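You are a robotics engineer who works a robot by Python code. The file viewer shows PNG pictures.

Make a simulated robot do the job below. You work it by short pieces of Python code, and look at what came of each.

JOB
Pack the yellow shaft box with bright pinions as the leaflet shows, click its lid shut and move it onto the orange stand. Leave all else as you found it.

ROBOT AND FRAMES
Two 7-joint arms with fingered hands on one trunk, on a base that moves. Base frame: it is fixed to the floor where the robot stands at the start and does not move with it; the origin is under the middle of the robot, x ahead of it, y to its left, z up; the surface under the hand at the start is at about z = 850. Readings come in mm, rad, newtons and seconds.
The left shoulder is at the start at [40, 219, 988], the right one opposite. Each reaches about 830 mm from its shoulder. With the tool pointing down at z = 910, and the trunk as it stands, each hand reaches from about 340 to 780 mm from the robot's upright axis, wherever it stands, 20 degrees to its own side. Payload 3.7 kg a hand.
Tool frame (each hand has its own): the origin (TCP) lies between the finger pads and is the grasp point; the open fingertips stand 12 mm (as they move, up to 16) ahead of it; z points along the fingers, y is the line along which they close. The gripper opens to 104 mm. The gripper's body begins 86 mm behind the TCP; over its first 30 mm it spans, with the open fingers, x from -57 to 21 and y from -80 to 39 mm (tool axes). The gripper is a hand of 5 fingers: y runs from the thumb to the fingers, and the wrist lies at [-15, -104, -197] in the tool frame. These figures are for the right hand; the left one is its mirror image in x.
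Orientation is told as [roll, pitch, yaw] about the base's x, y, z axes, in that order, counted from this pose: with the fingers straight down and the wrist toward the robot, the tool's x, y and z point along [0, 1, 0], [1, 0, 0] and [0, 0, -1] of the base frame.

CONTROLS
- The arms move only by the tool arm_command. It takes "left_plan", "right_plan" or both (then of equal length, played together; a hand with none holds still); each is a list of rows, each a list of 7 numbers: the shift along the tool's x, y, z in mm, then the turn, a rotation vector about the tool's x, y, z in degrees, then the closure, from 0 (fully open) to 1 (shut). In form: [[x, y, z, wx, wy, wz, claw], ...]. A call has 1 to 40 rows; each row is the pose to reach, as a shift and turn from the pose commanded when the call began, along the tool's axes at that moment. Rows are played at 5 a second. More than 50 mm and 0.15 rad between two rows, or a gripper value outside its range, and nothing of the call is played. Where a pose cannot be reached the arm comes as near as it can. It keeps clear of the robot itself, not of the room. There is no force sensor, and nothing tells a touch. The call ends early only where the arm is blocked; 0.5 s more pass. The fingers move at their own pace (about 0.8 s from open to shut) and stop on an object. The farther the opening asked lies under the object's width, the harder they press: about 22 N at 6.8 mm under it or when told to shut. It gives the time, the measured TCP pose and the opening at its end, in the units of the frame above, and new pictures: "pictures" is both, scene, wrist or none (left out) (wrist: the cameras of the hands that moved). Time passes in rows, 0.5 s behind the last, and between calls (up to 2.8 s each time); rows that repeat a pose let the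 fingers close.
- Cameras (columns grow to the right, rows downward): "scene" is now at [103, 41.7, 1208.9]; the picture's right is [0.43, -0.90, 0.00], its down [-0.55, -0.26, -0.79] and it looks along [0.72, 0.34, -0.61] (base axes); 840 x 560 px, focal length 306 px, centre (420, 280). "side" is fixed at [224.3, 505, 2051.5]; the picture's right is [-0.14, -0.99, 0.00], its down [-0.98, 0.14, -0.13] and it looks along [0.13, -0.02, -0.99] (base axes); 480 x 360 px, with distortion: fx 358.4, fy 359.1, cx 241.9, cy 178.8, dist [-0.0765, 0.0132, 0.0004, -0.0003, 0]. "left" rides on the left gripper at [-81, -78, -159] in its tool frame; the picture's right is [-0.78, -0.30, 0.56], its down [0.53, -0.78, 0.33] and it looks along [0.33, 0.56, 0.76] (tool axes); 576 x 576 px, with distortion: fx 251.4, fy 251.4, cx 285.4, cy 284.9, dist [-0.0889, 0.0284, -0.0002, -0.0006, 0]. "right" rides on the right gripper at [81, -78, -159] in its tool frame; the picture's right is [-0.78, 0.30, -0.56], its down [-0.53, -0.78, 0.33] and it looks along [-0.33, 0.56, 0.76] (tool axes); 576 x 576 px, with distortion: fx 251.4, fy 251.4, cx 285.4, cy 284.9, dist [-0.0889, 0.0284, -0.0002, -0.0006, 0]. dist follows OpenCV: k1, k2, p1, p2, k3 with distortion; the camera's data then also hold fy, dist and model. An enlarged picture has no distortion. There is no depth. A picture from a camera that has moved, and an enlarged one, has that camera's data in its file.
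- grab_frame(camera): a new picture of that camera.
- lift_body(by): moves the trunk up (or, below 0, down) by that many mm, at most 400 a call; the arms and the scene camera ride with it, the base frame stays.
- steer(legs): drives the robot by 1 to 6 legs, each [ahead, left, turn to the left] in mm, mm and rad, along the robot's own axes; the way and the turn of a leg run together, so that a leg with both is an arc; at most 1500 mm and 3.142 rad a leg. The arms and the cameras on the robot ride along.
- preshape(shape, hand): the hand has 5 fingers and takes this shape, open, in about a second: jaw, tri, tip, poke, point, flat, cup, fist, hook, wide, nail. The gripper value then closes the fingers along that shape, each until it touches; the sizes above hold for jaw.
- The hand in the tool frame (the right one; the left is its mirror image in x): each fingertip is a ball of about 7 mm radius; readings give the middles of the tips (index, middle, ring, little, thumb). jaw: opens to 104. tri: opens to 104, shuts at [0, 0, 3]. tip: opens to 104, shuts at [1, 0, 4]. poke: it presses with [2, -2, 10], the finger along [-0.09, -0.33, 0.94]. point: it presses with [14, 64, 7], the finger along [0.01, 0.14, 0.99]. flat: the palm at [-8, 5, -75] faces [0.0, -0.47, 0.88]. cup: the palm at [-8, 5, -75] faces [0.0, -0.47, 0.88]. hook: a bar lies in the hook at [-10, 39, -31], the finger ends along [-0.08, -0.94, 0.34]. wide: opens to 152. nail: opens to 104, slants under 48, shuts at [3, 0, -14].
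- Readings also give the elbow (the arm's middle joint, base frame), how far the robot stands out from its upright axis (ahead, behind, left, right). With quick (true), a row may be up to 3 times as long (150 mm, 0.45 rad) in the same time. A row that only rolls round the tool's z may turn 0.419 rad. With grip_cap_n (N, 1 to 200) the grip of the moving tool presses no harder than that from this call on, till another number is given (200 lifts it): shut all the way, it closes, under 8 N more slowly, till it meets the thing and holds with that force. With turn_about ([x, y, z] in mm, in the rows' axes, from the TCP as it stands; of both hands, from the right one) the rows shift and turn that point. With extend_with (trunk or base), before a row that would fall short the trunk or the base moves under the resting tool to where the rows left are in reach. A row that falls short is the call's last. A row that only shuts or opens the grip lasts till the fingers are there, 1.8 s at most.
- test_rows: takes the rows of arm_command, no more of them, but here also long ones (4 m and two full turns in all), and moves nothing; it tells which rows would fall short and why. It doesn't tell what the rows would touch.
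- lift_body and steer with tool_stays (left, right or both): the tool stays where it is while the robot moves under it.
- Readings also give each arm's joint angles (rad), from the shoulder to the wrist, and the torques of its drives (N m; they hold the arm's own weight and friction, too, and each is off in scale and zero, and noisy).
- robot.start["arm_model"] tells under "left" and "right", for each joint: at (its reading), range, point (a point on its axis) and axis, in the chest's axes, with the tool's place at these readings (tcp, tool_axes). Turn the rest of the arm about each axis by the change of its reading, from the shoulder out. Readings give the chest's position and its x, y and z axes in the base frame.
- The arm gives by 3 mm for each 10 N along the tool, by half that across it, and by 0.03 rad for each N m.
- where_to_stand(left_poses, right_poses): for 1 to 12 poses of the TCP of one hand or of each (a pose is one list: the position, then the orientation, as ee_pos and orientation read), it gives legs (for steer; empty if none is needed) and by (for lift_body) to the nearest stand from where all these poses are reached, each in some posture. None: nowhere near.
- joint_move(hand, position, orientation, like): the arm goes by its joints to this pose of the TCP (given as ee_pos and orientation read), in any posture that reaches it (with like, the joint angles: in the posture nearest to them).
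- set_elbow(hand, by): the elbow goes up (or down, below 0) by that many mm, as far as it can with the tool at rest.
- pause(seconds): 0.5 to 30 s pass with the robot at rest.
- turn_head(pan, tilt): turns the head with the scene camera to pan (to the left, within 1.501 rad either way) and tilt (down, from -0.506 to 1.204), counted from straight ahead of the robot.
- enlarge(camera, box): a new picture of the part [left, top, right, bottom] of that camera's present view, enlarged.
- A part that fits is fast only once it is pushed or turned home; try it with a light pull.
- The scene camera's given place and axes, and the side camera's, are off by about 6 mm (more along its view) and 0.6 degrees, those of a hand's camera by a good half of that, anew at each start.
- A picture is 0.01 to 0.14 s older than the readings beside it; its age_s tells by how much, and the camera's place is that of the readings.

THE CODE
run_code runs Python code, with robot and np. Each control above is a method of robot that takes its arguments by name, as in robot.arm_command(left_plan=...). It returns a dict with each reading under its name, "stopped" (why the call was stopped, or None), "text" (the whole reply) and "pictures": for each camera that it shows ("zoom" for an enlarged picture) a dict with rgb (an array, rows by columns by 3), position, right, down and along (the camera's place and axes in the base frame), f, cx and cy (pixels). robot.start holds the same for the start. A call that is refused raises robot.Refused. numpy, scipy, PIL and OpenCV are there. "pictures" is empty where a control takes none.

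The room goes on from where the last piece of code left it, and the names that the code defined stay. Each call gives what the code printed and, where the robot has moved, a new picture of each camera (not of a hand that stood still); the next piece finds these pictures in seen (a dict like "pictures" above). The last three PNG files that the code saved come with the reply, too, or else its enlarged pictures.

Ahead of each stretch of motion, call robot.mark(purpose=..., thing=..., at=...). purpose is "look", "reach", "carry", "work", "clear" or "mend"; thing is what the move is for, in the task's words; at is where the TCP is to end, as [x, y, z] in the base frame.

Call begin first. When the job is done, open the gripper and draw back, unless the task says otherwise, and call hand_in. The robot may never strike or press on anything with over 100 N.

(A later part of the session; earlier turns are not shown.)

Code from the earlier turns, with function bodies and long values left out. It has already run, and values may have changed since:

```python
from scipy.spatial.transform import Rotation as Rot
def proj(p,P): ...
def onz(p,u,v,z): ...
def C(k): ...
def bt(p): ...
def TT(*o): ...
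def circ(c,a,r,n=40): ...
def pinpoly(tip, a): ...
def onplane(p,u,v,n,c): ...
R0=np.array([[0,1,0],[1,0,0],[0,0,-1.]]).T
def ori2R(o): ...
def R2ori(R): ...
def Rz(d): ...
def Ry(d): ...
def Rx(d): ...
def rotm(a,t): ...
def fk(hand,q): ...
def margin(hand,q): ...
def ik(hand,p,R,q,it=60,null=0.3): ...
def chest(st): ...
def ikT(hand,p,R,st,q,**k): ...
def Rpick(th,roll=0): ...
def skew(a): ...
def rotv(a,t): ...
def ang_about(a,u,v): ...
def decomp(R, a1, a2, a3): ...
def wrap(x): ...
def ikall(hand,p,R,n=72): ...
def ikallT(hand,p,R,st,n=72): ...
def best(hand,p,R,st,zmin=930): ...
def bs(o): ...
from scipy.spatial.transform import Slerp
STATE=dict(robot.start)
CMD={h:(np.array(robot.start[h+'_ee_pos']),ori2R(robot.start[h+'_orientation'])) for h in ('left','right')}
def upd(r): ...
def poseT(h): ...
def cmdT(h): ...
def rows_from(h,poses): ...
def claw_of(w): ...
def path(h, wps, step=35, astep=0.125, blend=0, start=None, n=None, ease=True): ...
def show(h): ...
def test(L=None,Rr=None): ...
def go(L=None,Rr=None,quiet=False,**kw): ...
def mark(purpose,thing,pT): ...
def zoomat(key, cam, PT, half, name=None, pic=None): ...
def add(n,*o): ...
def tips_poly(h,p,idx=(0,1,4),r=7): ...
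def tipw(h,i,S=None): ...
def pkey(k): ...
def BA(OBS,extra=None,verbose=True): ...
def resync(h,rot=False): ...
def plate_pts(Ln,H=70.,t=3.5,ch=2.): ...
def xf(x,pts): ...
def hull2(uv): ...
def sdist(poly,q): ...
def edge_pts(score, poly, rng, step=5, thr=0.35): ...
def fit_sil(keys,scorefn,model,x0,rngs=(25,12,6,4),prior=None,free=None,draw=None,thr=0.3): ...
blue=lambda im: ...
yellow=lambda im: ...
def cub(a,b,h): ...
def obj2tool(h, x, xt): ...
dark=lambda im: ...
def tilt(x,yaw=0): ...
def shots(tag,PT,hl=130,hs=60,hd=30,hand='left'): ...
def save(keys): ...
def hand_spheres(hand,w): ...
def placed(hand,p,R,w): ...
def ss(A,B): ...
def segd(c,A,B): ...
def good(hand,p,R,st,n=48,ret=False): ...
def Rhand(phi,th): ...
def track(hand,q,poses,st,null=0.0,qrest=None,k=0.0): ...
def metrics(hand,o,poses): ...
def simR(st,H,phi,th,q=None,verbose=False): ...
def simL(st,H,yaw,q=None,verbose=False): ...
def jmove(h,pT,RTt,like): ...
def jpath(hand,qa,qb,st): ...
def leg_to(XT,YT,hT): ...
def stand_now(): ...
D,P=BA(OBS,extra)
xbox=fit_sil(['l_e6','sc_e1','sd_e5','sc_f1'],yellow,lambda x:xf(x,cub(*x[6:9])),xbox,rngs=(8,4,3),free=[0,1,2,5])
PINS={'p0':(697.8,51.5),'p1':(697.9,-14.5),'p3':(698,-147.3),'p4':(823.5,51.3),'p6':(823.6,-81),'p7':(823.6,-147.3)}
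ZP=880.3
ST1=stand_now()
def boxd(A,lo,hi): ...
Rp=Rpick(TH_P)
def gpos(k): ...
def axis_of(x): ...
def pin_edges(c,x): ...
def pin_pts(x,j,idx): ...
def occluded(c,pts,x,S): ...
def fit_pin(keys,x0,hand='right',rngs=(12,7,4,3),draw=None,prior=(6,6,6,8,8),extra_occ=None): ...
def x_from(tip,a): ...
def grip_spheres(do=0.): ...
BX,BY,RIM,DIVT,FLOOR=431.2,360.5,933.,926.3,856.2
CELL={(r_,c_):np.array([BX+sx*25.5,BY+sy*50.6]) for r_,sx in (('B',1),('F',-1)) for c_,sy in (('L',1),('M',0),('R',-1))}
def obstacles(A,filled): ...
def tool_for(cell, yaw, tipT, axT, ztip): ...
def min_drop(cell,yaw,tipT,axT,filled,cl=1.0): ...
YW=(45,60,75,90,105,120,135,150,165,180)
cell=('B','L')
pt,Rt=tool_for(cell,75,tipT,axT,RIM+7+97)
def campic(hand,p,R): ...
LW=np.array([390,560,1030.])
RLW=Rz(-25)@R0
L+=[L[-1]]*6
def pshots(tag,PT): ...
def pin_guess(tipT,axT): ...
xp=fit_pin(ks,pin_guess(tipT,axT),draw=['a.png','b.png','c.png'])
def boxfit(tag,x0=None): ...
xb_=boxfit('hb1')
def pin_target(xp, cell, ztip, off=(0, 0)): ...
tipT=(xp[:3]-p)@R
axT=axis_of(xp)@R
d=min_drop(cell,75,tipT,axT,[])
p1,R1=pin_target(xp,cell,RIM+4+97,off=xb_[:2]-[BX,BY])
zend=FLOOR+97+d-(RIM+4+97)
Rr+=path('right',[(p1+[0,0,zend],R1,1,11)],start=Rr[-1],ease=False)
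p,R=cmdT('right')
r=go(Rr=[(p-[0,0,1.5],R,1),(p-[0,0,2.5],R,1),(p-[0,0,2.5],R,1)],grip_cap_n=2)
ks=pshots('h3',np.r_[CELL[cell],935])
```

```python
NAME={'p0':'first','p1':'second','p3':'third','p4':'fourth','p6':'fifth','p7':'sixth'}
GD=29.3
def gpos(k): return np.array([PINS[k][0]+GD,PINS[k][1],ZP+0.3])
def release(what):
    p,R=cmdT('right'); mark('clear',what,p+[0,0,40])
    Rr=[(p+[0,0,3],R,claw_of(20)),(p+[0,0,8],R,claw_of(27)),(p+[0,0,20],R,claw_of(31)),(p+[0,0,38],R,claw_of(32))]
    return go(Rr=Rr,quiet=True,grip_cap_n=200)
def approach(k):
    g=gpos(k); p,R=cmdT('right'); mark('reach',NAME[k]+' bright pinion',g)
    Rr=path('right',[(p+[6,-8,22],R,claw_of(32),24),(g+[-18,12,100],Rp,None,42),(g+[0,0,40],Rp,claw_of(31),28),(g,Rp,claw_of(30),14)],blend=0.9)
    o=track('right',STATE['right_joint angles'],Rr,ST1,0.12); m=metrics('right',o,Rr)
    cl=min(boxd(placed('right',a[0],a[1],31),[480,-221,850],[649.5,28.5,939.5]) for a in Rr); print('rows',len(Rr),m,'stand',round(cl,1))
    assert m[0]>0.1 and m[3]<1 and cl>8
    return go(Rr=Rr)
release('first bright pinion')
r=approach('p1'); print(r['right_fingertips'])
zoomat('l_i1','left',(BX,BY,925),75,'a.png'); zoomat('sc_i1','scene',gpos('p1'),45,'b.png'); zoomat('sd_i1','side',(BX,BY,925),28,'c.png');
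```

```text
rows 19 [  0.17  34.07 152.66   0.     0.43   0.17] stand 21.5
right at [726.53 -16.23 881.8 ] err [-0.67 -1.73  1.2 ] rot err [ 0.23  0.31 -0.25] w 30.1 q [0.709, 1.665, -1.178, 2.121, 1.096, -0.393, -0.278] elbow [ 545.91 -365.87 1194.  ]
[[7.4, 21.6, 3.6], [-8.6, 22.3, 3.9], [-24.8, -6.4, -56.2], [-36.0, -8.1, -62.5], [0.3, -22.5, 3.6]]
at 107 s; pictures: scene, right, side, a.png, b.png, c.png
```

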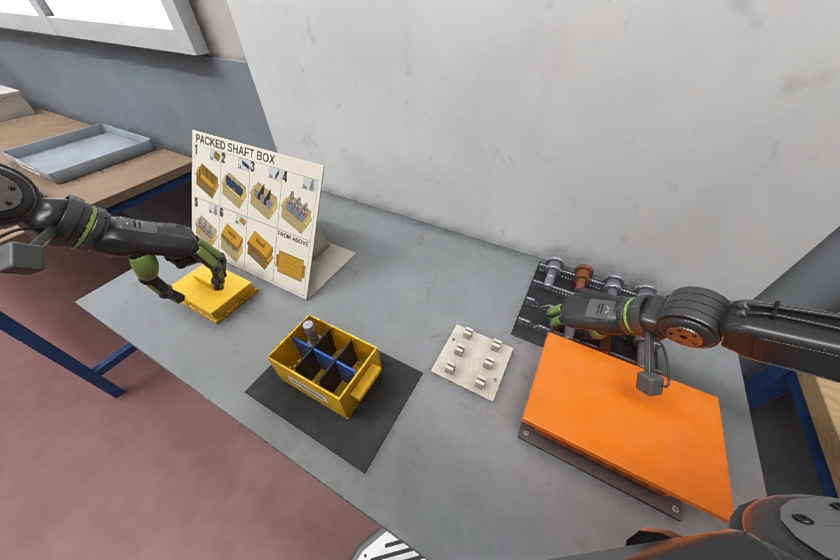

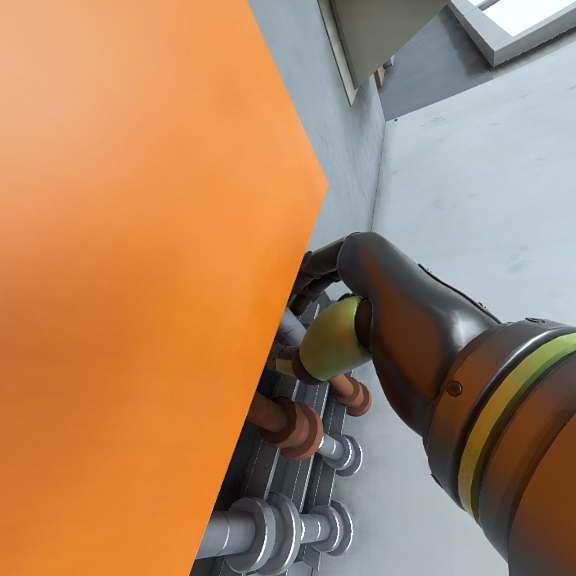

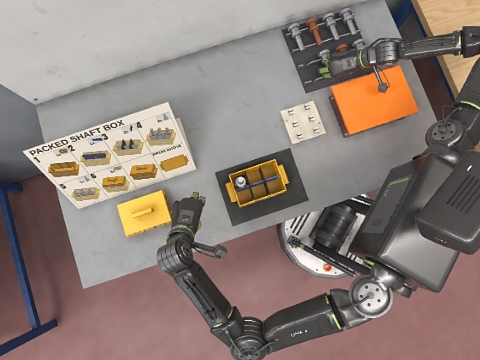

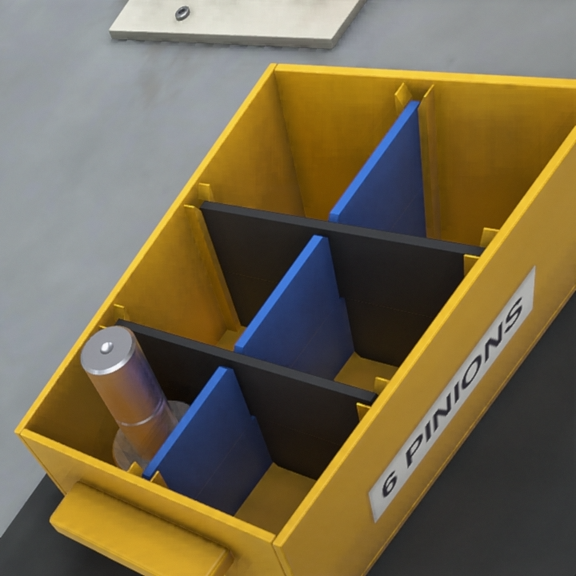

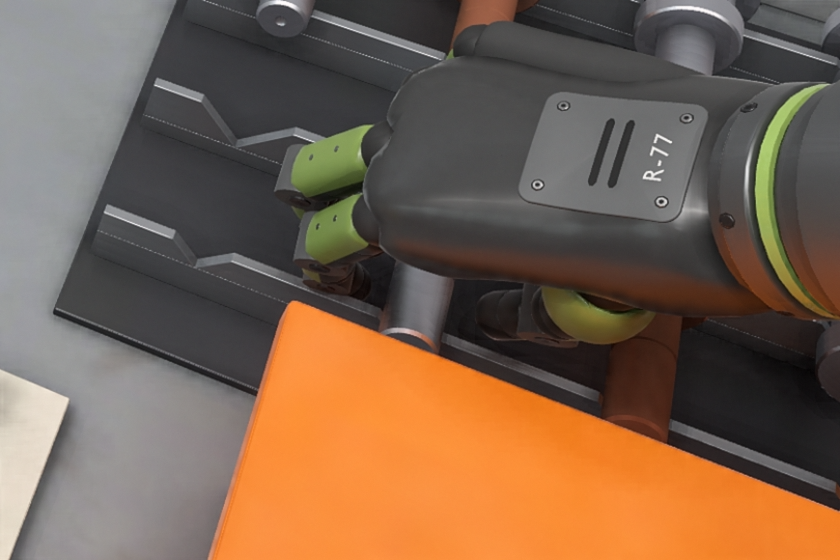

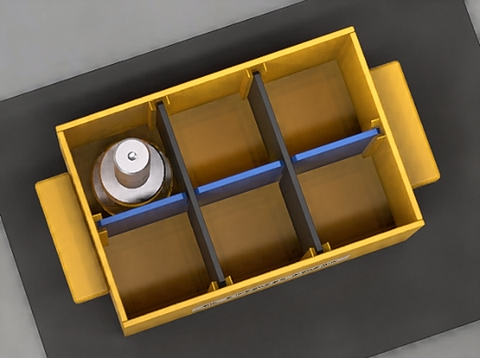

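```python
print('p in cell',TT(('l_i1',106,349),('sd_i1',132,157)))
ARC=[([0.3,0,3],25),([1.5,0,9],25),([4,0,16],25),([8,0,24],25),([12,0,32],25),([18,0,40],25),([25,0,47],25),([30,0,54],26),([33,0,63],27),([35,0,75],27)]
def grip_and_raise(k):
    g=gpos(k); resync('right')
    r=go(Rr=[(g,Rp,claw_of(22)),(g,Rp,1.0)]); print(r['right_fingertips'])
    mark('carry',NAME[k]+' bright pinion',np.r_[CELL[DEST[k]],933])
    r=go(Rr=[(g+d,Rpick(th),1) for d,th in ARC]); print(r['right_fingertips'])
    gg=g+[42,0,58]
    zoomat('r_'+k,'right',gg,80); zoomat('sc_'+k,'scene',gg,35); return ['r_'+k,'sc_'+k]
DEST={'p1':('B','M'),'p3':('B','R'),'p4':('F','L'),'p6':('F','M'),'p7':('F','R')}
ks=grip_and_raise('p1')
xp=fit_pin(ks,pin_guess(np.array([0,4.5,-27]),np.array([0.03,0.05,-1])),rngs=(25,15,8,4,3),draw=['a.png','b.png'])
```

```text
p in cell (array([453.94, 408.23, 955.06]), array([0.02, 0.02]))
right at [729.27 -14.1  878.6 ] err [ 2.07  0.4  -2.  ] rot err [ 0.23  0.31 -0.25] w 18.8 q [0.709, 1.656, -1.175, 2.117, 1.093, -0.4, -0.276] elbow [ 548.96 -360.55 1188.8 ]
[[7.9, 13.3, 2.7], [-9.0, 14.7, 2.4], [-23.6, -6.3, -61.9], [-36.3, -8.3, -67.7], [1.4, -11.5, 1.5]]
right at [763.67 -13.13 953.4 ] err [ 1.47  1.37 -2.2 ] rot err [ 0.11  0.13 -0.07] w 0.2 q [0.876, 1.684, -1.075, 2.073, 1.435, -0.588, -0.552] elbow [ 539.   -367.41 1197.2 ]
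[[5.6, 5.0, 4.1], [-8.0, 1.8, 2.5], [-24.0, -7.0, -63.0], [-36.3, -8.3, -67.7], [0.1, -1.6, 0.6]]
pin tip [756.72 -18.2  968.87] tilt [  4.14 -28.29] base [802.65 -11.48 883.7 ] n 106 med 0.79 | tool: tip [ -0.81  -5.05 -16.94] axis [ 0.03 -0.07 -1.  ]
at 112 s; pictures: scene, right, side, a.png, b.png
```

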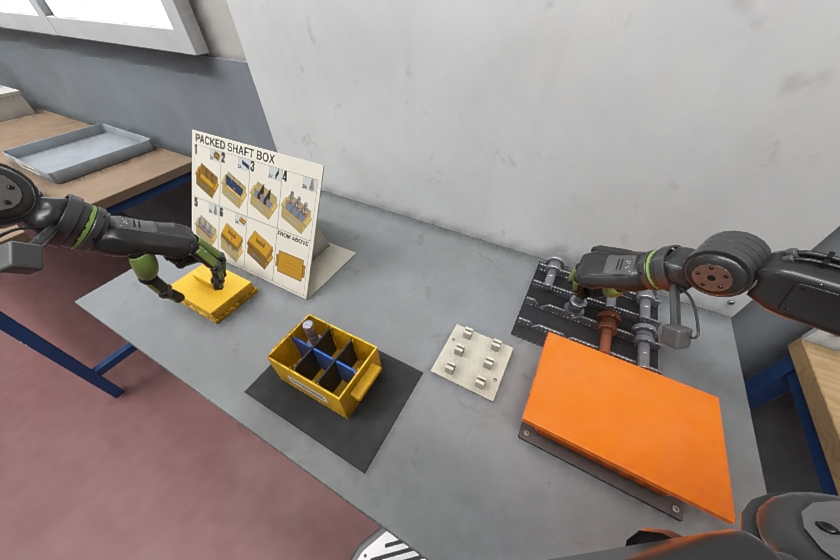

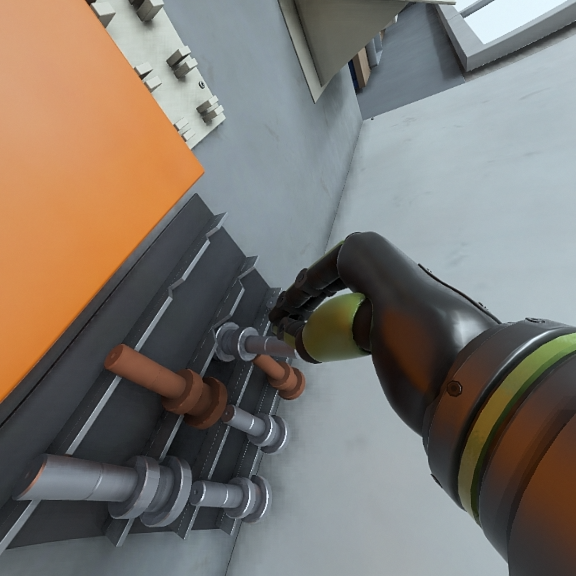

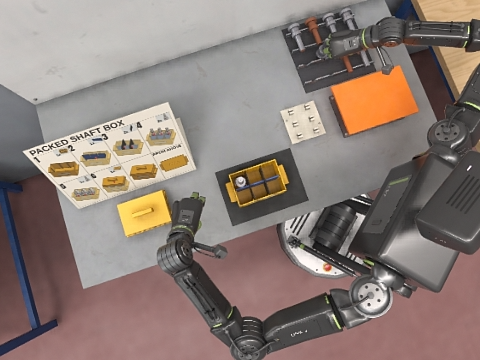

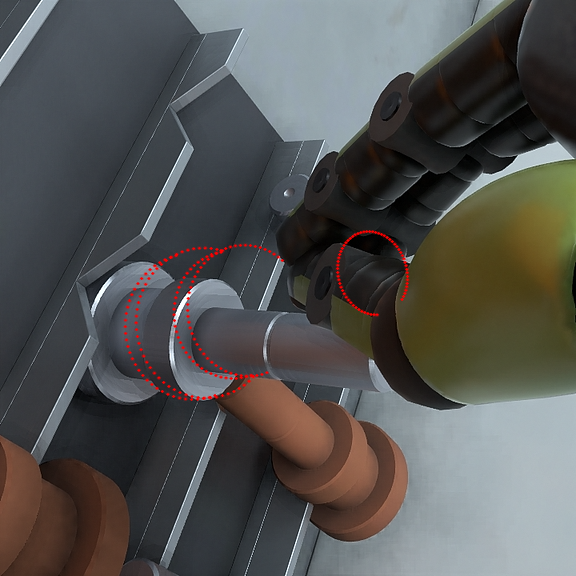

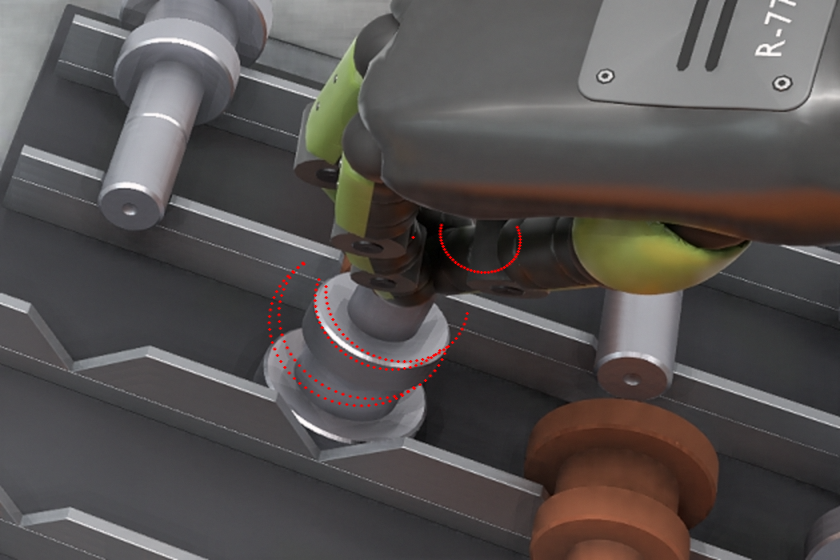

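```python
zoomat('l_j1','left',(798,-14,900),48,'a.png'); zoomat('sd_j1','side',(798,-14,900),30,'b.png'); zoomat('r_j1','right',(798,-14,900),70,'c.png')
xs=fit_pin(['r_j1','sc_p1','l_j1'],np.array([798,-14,951.5,0,0]),rngs=(25,15,8,4,3))
for n in ('p4','p5','p6','p2'): print(n,proj(C('sc_p1'),P[n]),proj(C('r_p1'),P[n]))
```

```text
pin tip [801.1  -16.23 953.51] tilt [-0.11  0.66] base [799.98 -16.41 856.51] n 398 med 0.67 | tool: tip [-33.44  -3.06  16.82] axis [-0.46  0.   -0.89]
p4 [[129.43 207.87]] [[288.69 191.46]]
p5 [[371.22 287.83]] [[222.4 361.8]]
p6 [[632.65 377.52]] [[128.02 594.53]]
p2 [[580.84 742.16]] [[-293.9   384.94]]
at 112 s; pictures: a.png, b.png, c.png
```

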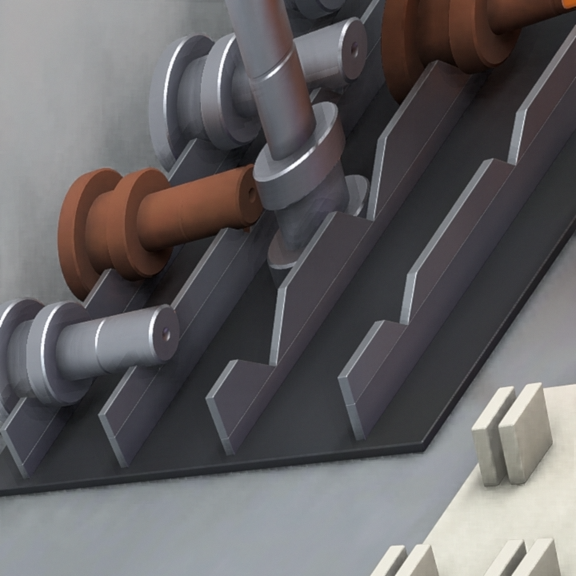

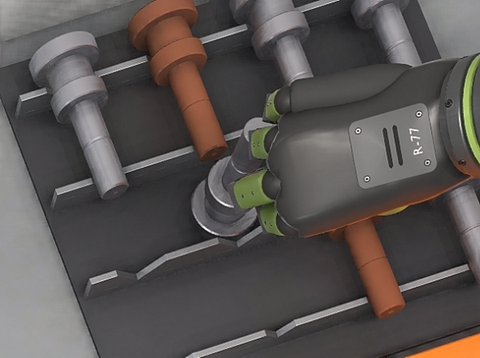

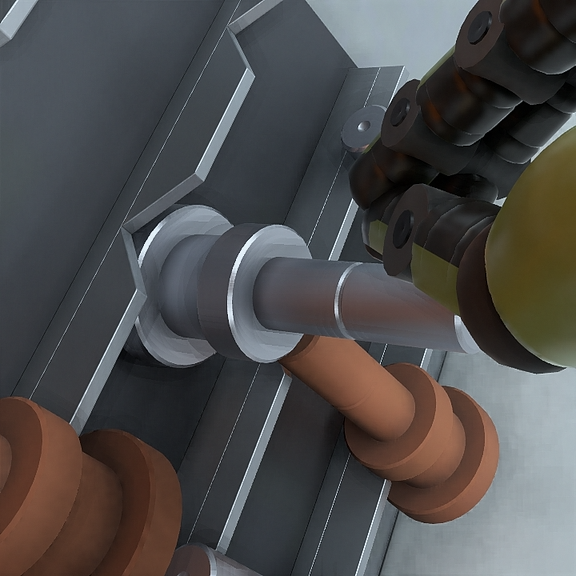

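```python
print('p5',bt(onz(C('l_j1'),252,194,881.5)),bt(P['p5']))
Rv=Rpick(0); gs=np.array([800.6,-18.0,937.5]); mark('mend','second bright pinion',gs)
p,R=cmdT('right')
Rr=[(p,R,claw_of(20)),(p+[1,-1,0],R,claw_of(36))]
Rr+=path('right',[(gs+[-12,0,10],Rpick(8),claw_of(36),12),(gs,Rv,claw_of(34),8)],blend=0.6,start=Rr[-1])
r=go(Rr=Rr); print(r['right_fingertips'])
zoomat('r_j2','right',gs,70); zoomat('l_j2','left',gs-[0,0,20],48); zoomat('sc_j2','scene',gs-[0,0,20],35)
xs=fit_pin(['r_j2','l_j2','sc_j2'],np.array([800.5,-16.3,953,0,0]),rngs=(12,8,4,3),draw=['a.png','b.png','c.png'])
```

```text
p5 [826.99 -15.89 881.5 ] [821.98 -14.06 882.43]
right at [801.82 -18.07 934.6 ] err [ 1.22 -0.07 -2.9 ] rot err [0.06 0.4  0.16] w 35.0 q [0.953, 1.391, -0.984, 1.491, 1.976, -1.112, -0.929] elbow [ 592.02 -310.43 1147.4 ]
[[9.5, 23.9, 3.8], [-9.5, 24.4, 3.6], [-24.4, -6.7, -54.5], [-36.6, -7.6, -62.2], [-0.4, -25.0, 2.8]]
pin tip [800.06 -16.83 953.88] tilt [0.63 0.37] base [799.44 -15.76 856.88] n 391 med 0.67 | tool: tip [  1.88   1.26 -19.26] axis [ 0.   -0.01 -1.  ]
at 114 s; pictures: scene, right, side, a.png, b.png, c.png
```

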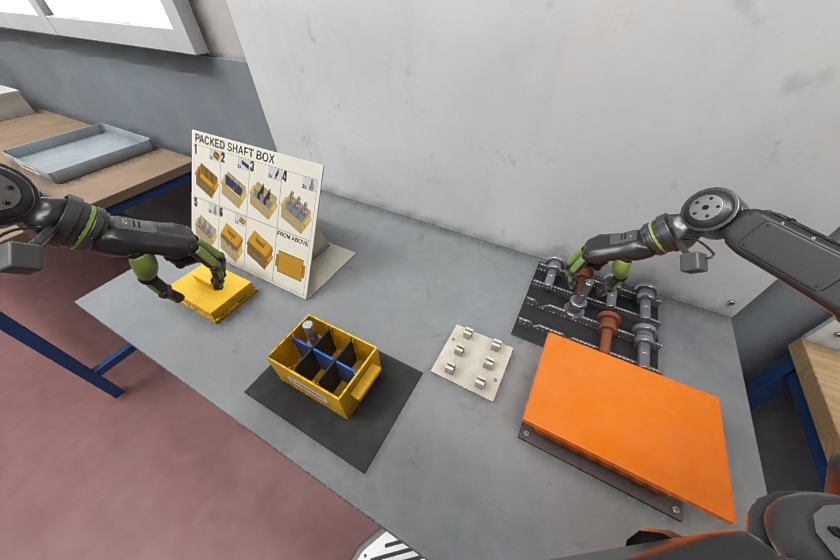

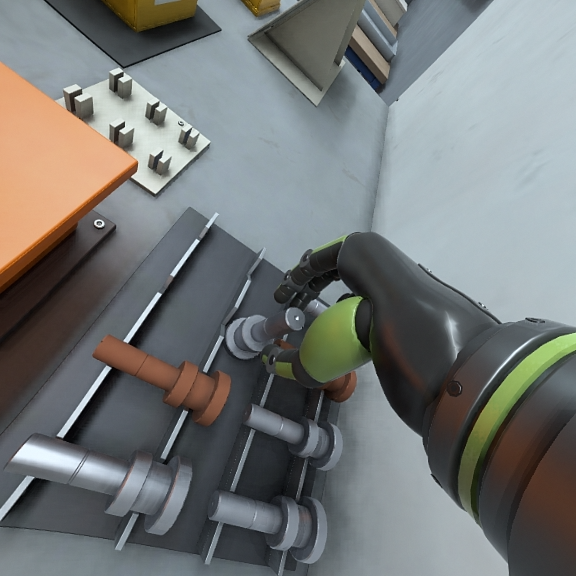

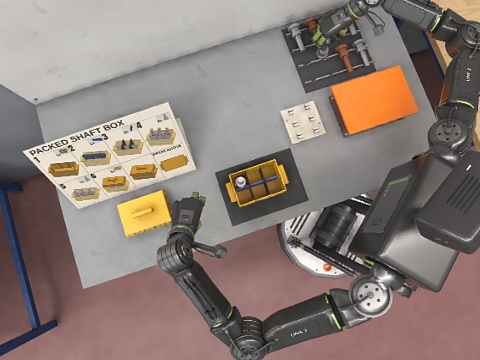

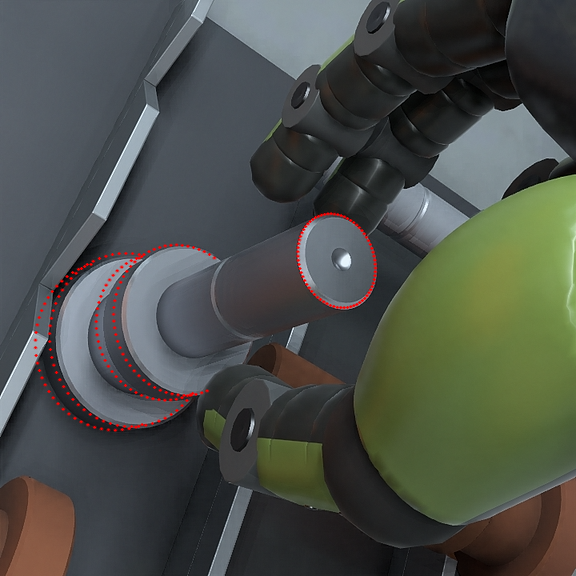

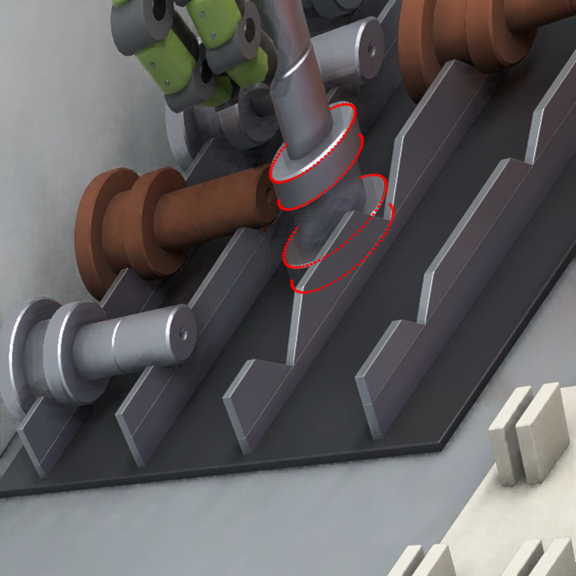

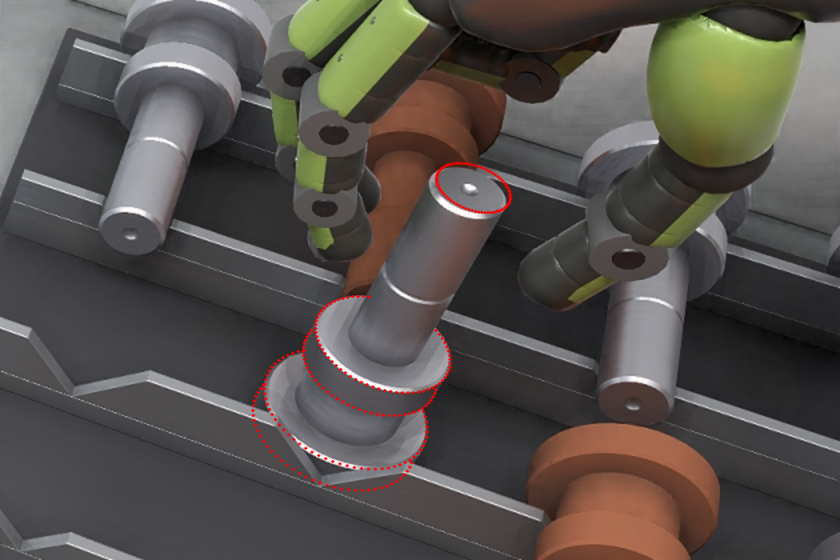

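```python
def soft_sync(h,k=0.5):
    CMD[h]=(CMD[h][0]+k*(np.array(STATE[h+'_ee_pos'])-CMD[h][0]),CMD[h][1])
soft_sync('right',0.7)
gs=np.array([800.2,-18.0,936.0])
r=go(Rr=[(gs,Rv,claw_of(24)),(gs,Rv,1.0)]); print(r['right_fingertips'])
cell=('B','M'); mark('carry','second bright pinion',np.r_[CELL[cell],937])
r=go(Rr=[(gs+[0,0,z],Rv,1) for z in (3,10,20,32,46)]); print(r['right_fingertips'])
gg=gs+[0,0,25]
zoomat('r_j3','right',gg,75); zoomat('l_j3','left',gg,48); zoomat('sc_j3','scene',gg,35)
xp=fit_pin(['r_j3','l_j3','sc_j3'],pin_guess(np.array([0,2.5,-17]),np.array([0,0.03,-1])),rngs=(18,10,5,3),draw=['a.png','b.png','c.png'])
```

```text
right at [800.87 -17.68 935.5 ] err [ 0.67  0.32 -0.5 ] rot err [ 0.06  0.06 -0.02] w 8.6 q [0.949, 1.4, -0.984, 1.506, 1.974, -1.103, -0.922] elbow [ 591.26 -315.48 1144.5 ]
[[9.3, 8.8, 4.4], [-8.9, 9.7, 3.5], [-25.9, -6.4, -65.2], [-36.3, -6.1, -70.1], [1.2, -14.4, 3.2]]
right at [799.7  -16.34 981.  ] err [-0.5   1.66 -1.  ] rot err [-0.06  0.11  0.1 ] w 5.7 q [1.026, 1.405, -0.93, 1.518, 1.951, -1.22, -0.848] elbow [ 591.04 -315.03 1153.5 ]
[[9.3, 8.8, 4.4], [-6.0, 11.3, 5.3], [-24.6, -4.4, -65.6], [-36.6, -4.7, -69.5], [-0.6, -13.6, 2.5]]
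pin tip [798.86 -17.93 997.13] tilt [-1.87  0.97] base [797.22 -21.1  900.19] n 329 med 0.69 | tool: tip [  0.88  -1.61 -16.13] axis [-0.01  0.03 -1.  ]
at 118 s; pictures: scene, right, side, a.png, b.png, c.png
```

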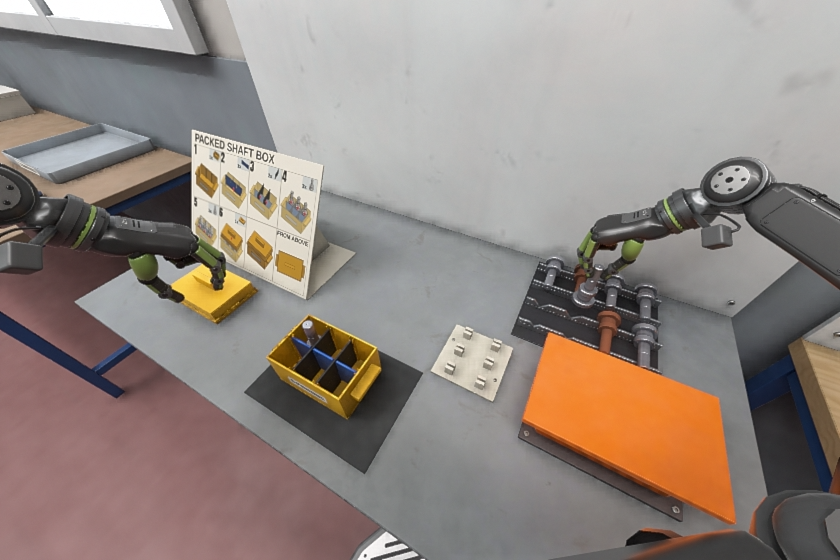

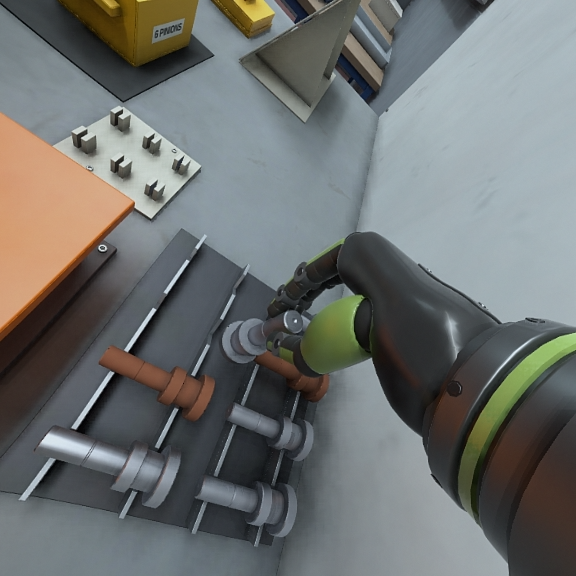

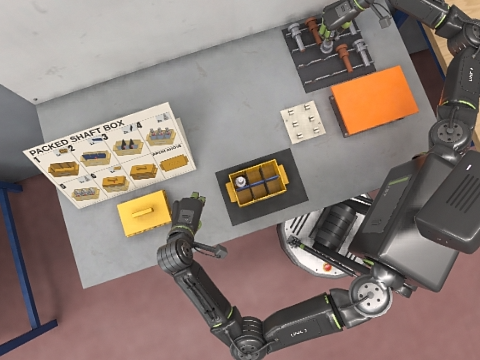

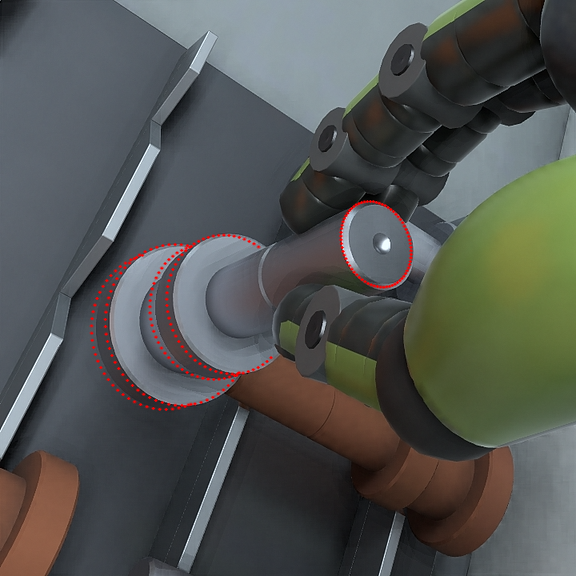

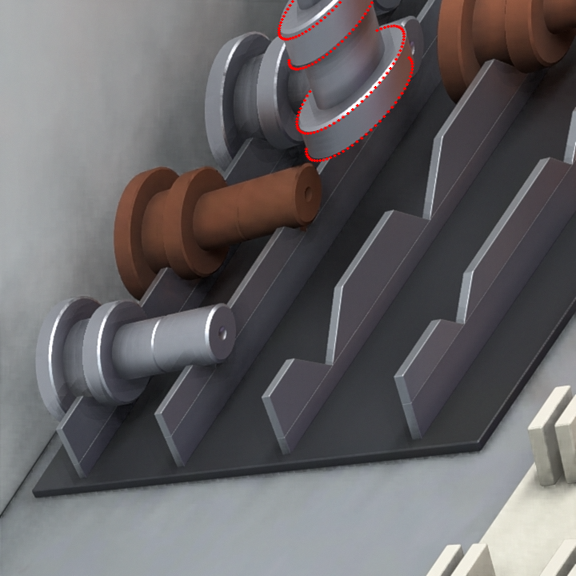

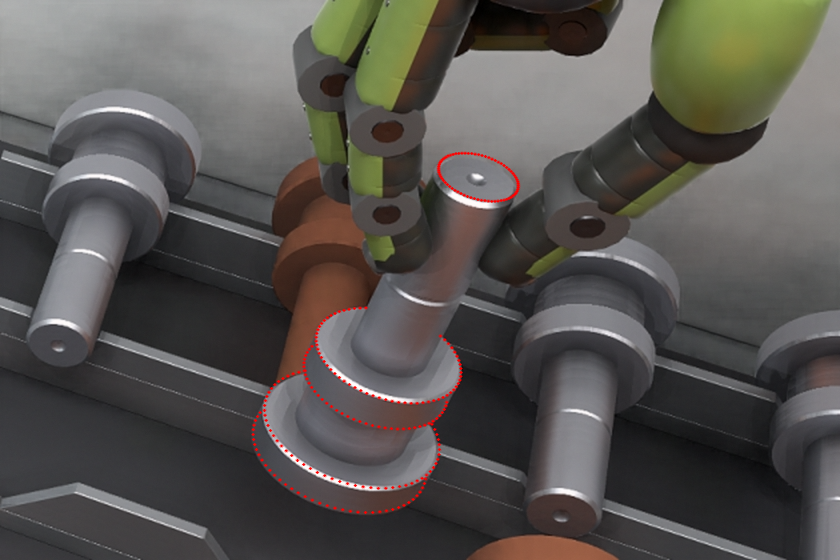

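```python
FILLED=[('B','L')]
def inhand(xp):
    p,R=poseT('right'); return (xp[:3]-p)@R,axis_of(xp)@R
def carry(cell,yaw,tipT,axT,via=None):
    pt,Rt=tool_for(cell,yaw,tipT,axT,RIM+7+97); p,R=cmdT('right'); zc=pt[2]+28
    Rm=Slerp([0,1],Rot.from_matrix([R,Rt]))(0.25).as_matrix()
    Rr=path('right',[(np.array([p[0]-12,p[1]+18,max(zc-8,p[2]+20)]),Rm,1,22)]+([(np.r_[via,zc],None,1,36)] if via is not None else [])+[(np.r_[pt[:2]+[6,-10],zc],Rt,1,36),(pt,Rt,1,12)],blend=1.0)
    o=track('right',STATE['right_joint angles'],Rr,ST1,0.12); m=metrics('right',o,Rr)
    cl=999;cl2=999;el=999
    for (a,Ra,_),oo in zip(Rr,o):
        b=a+Ra@(tipT-axT*87); A=np.array([[*b,24.]]); cl=min(cl,boxd(A,[480,-221,850],[649.5,28.5,939.5]))
        for f in FILLED: cl2=min(cl2,max(np.linalg.norm(b[:2]-CELL[f])-21.3-11.5,b[2]-12-954))
        E=oo[2]; el=min(el,boxd(np.array([[*(E[3]*(1-t)+E[5]*t),55] for t in np.linspace(0,1,6)]),[480,-221,850],[649.5,28.5,939.5]))
    print('rows',len(Rr),m,'stand',round(cl,1),'pins',round(cl2,1),'arm-stand',round(el))
    assert m[0]>0.08 and m[3]<1 and cl>6 and cl2>6 and el>10
    r=go(Rr=Rr); print(r['right_fingertips'])
    tag='c'+''.join(cell); ks=pshots(tag,np.r_[CELL[cell],965])
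    return fit_pin(ks,pin_guess(tipT,axT),rngs=(18,10,5,3),draw=['a.png','b.png','c.png'])
tipT,axT=inhand(xp)
print([(y,min_drop(cell,y,tipT,axT,FILLED)) for y in YW])
xp=carry(cell,90,tipT,axT)
```

```text
[(45, np.float64(7.0)), (60, np.float64(6.0)), (75, np.float64(3.0)), (90, np.float64(3.0)), (105, np.float64(10.0)), (120, np.float64(10.0)), (135, np.float64(0.0)), (150, np.float64(0.0)), (165, np.float64(0.0)), (180, np.float64(0.0))]
rows 20 [  0.44  14.95 225.76   0.     1.22   0.13] stand 62.2 pins 17.8 arm-stand 142
right at [ 457.79  363.35 1022.3 ] err [-0.03  0.73  1.35] rot err [-0.04  0.05 -0.03] w 3.7 q [1.398, 0.311, -1.25, 1.885, 1.072, -1.335, 0.648] elbow [ 626.26   17.46 1134.9 ]
[[10.8, 8.2, 4.5], [-13.9, 7.6, 4.1], [-24.6, -4.4, -65.6], [-36.6, -4.7, -69.5], [10.1, -1.6, -0.9]]
pin tip [ 461.58  372.43 1035.73] tilt [-9.    3.68] base [455.38 357.27 940.13] n 458 med 0.77 | tool: tip [ -3.97   9.49 -13.09] axis [-0.08  0.19 -0.98]
at 123 s; pictures: scene, right, side, a.png, b.png, c.png
```

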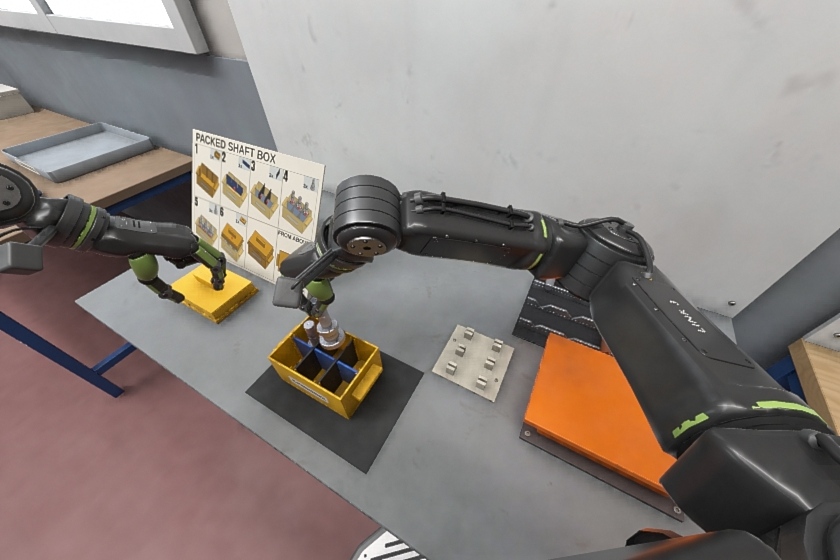

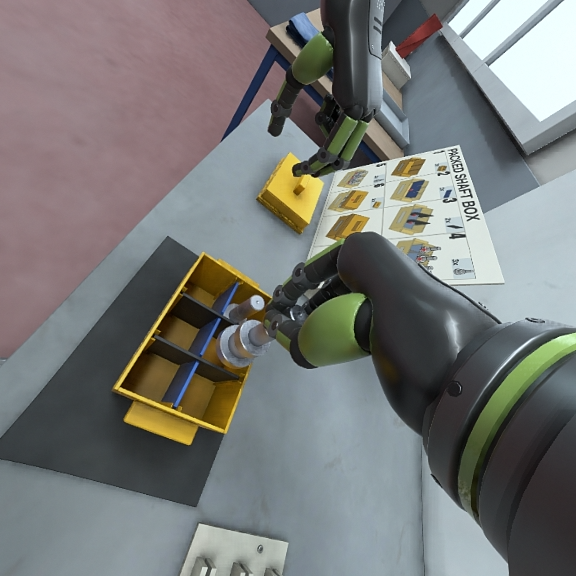

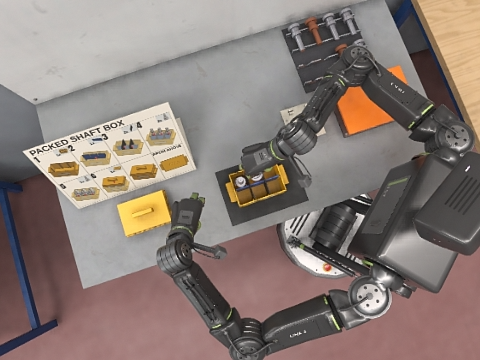

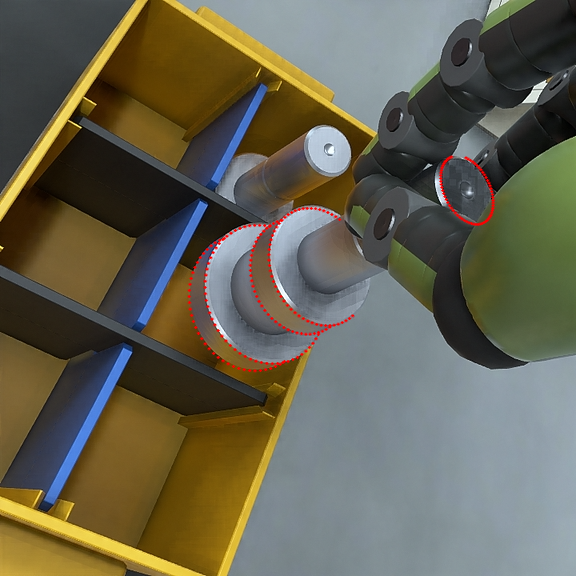

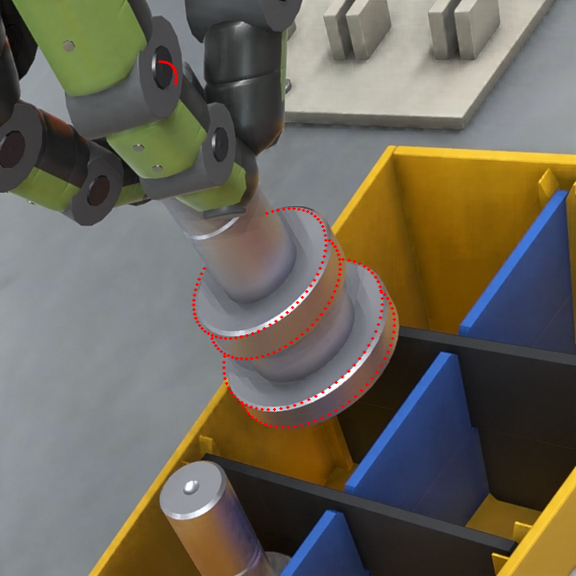

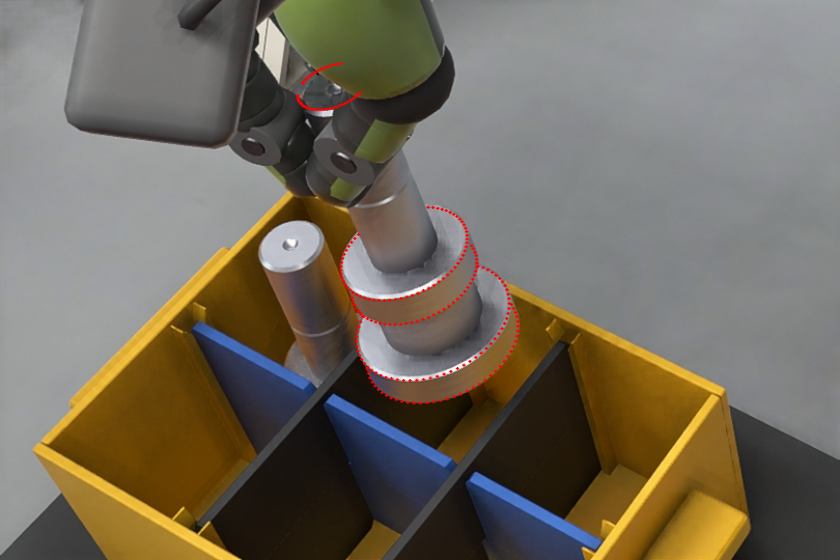

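```python
p1,R1=pin_target(xp,cell,RIM+2+97,off=(0,0.2)); p0_,R0_=cmdT('right')
Rm=Slerp([0,1],Rot.from_matrix([R0_,R1]))(0.55).as_matrix()
Rr=[(p0_*0.45+p1*0.55+[0,0,1],Rm,1),(p1,R1,1)]+[(p1-[0,0,z],R1,1) for z in (5,13,24,36,48,59,68,74,77)]
print(p1,p1-[0,0,77])
r=go(Rr=Rr); print(r['right_fingertips'],r['right_joint torques'])
ks=pshots('j4',np.r_[CELL[cell],935]); save(ks)
```

```text
[ 453.85  353.11 1015.75] [453.85 353.11 938.75]
right at [452.87 354.62 938.7 ] err [-0.98  1.52 -0.05] rot err [-0.22 -0.13 -0.  ] w 3.7 q [1.175, 0.401, -1.374, 2.037, 0.656, -1.169, 0.74] elbow [ 622.8   -20.46 1067.1 ]
[[10.8, 8.2, 4.5], [-14.5, 6.3, 4.3], [-24.6, -4.4, -65.6], [-36.6, -4.7, -69.5], [10.1, -1.6, -0.9]] [14.07, -0.53, 7.62, 3.4, -0.93, 0.88, 0.0]
at 126 s; pictures: scene, right, side, a.png, b.png, c.png
```

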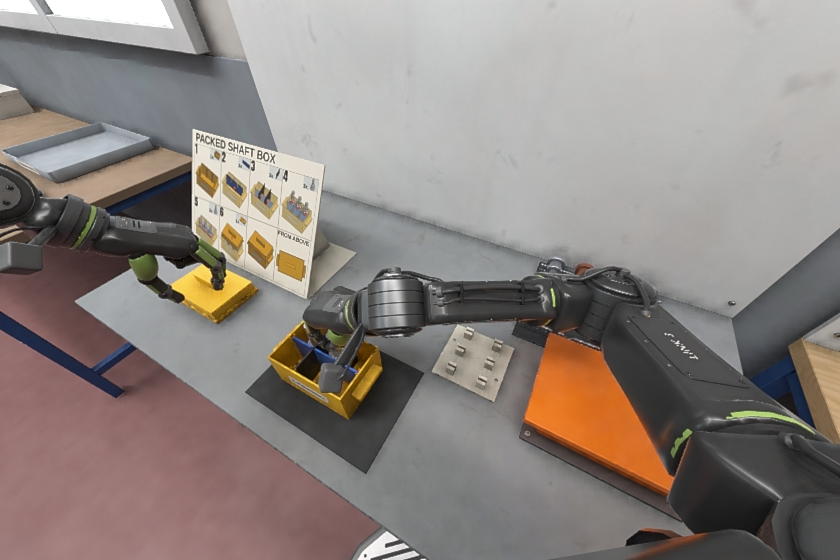

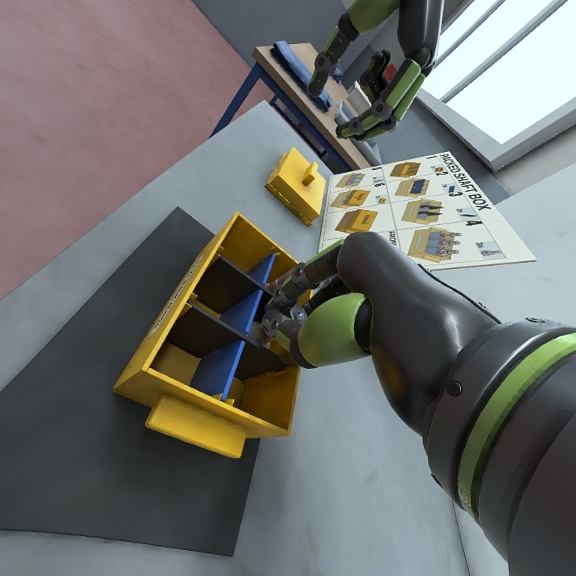

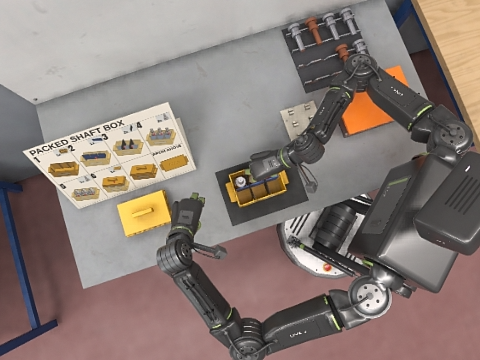

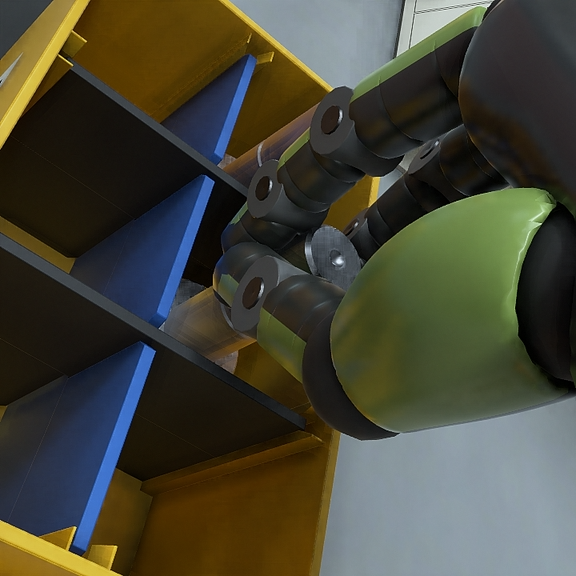

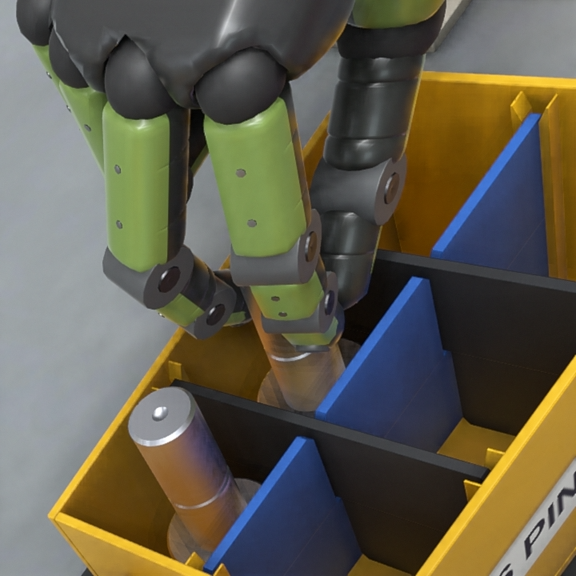

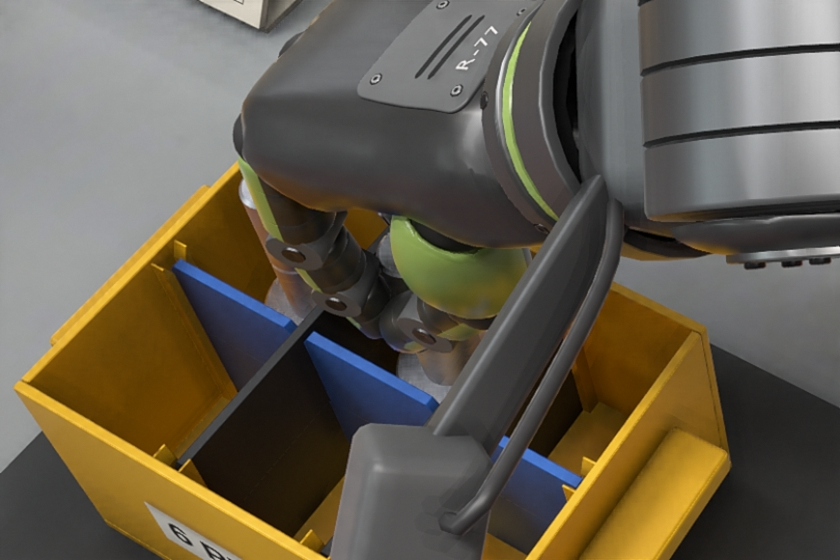

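```python
p,R=cmdT('right'); mark('clear','second bright pinion',p+[0,4,38])
r=go(Rr=[(p+[0,1.5,0],R,claw_of(20)),(p+[0,3.5,2],R,claw_of(31)),(p+[0,4,14],R,claw_of(34)),(p+[0,4,36],R,claw_of(34))],quiet=True)
FILLED.append(('B','M'))
TH_P=30; Rp=Rpick(TH_P); GD=31
def gpos(k): return np.array([PINS[k][0]+GD,PINS[k][1],ZP+0.9])
def approach(k):
    g=gpos(k); p,R=cmdT('right'); mark('reach',NAME[k]+' bright pinion',g)
    Rr=path('right',[(p+[6,-8,24],R,claw_of(32),24),(g+[-10,12,105],Rp,None,42),(g+[2,0,40],Rp,claw_of(31),28),(g+[0,0,8],Rp,claw_of(30),16),(g,Rp,claw_of(30),6)],blend=0.8)
    Rr+=[Rr[-1]]
    o=track('right',STATE['right_joint angles'],Rr,ST1,0.12); m=metrics('right',o,Rr)
    cl=min(boxd(placed('right',a[0],a[1],31),[480,-221,850],[649.5,28.5,939.5]) for a in Rr); print('rows',len(Rr),m,'stand',round(cl,1),o[-1][0])
    assert m[0]>0.1 and m[3]<1 and cl>8 and m[5]<0.45
    return go(Rr=Rr)
r=approach('p3'); print(r['right_fingertips'])
zoomat('r_i3','right',gpos('p3'),70,'a.png'); zoomat('sc_i3','scene',gpos('p3'),45,'b.png'); zoomat('sd_i3','side',(BX,BY,925),28,'c.png');
```

```text
rows 22 [  0.    32.06 180.76   7.88   0.27   0.27] stand 16.1 [ 1.24  2.   -1.81  2.08  1.91 -0.27 -1.37]
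Traceback (most recent call last):
  File "code90", line 14, in <module>
    r=approach('p3'); print(r['right_fingertips'])
  File "code90", line 12, in approach
    assert m[0]>0.1 and m[3]<1 and cl>8 and m[5]<0.45
           ^^^^^^^^^^^^^^^^^^^^^^^^^^^^^^^^^^^^^^^^^^
AssertionError
at 127 s; pictures: scene, right, side
```

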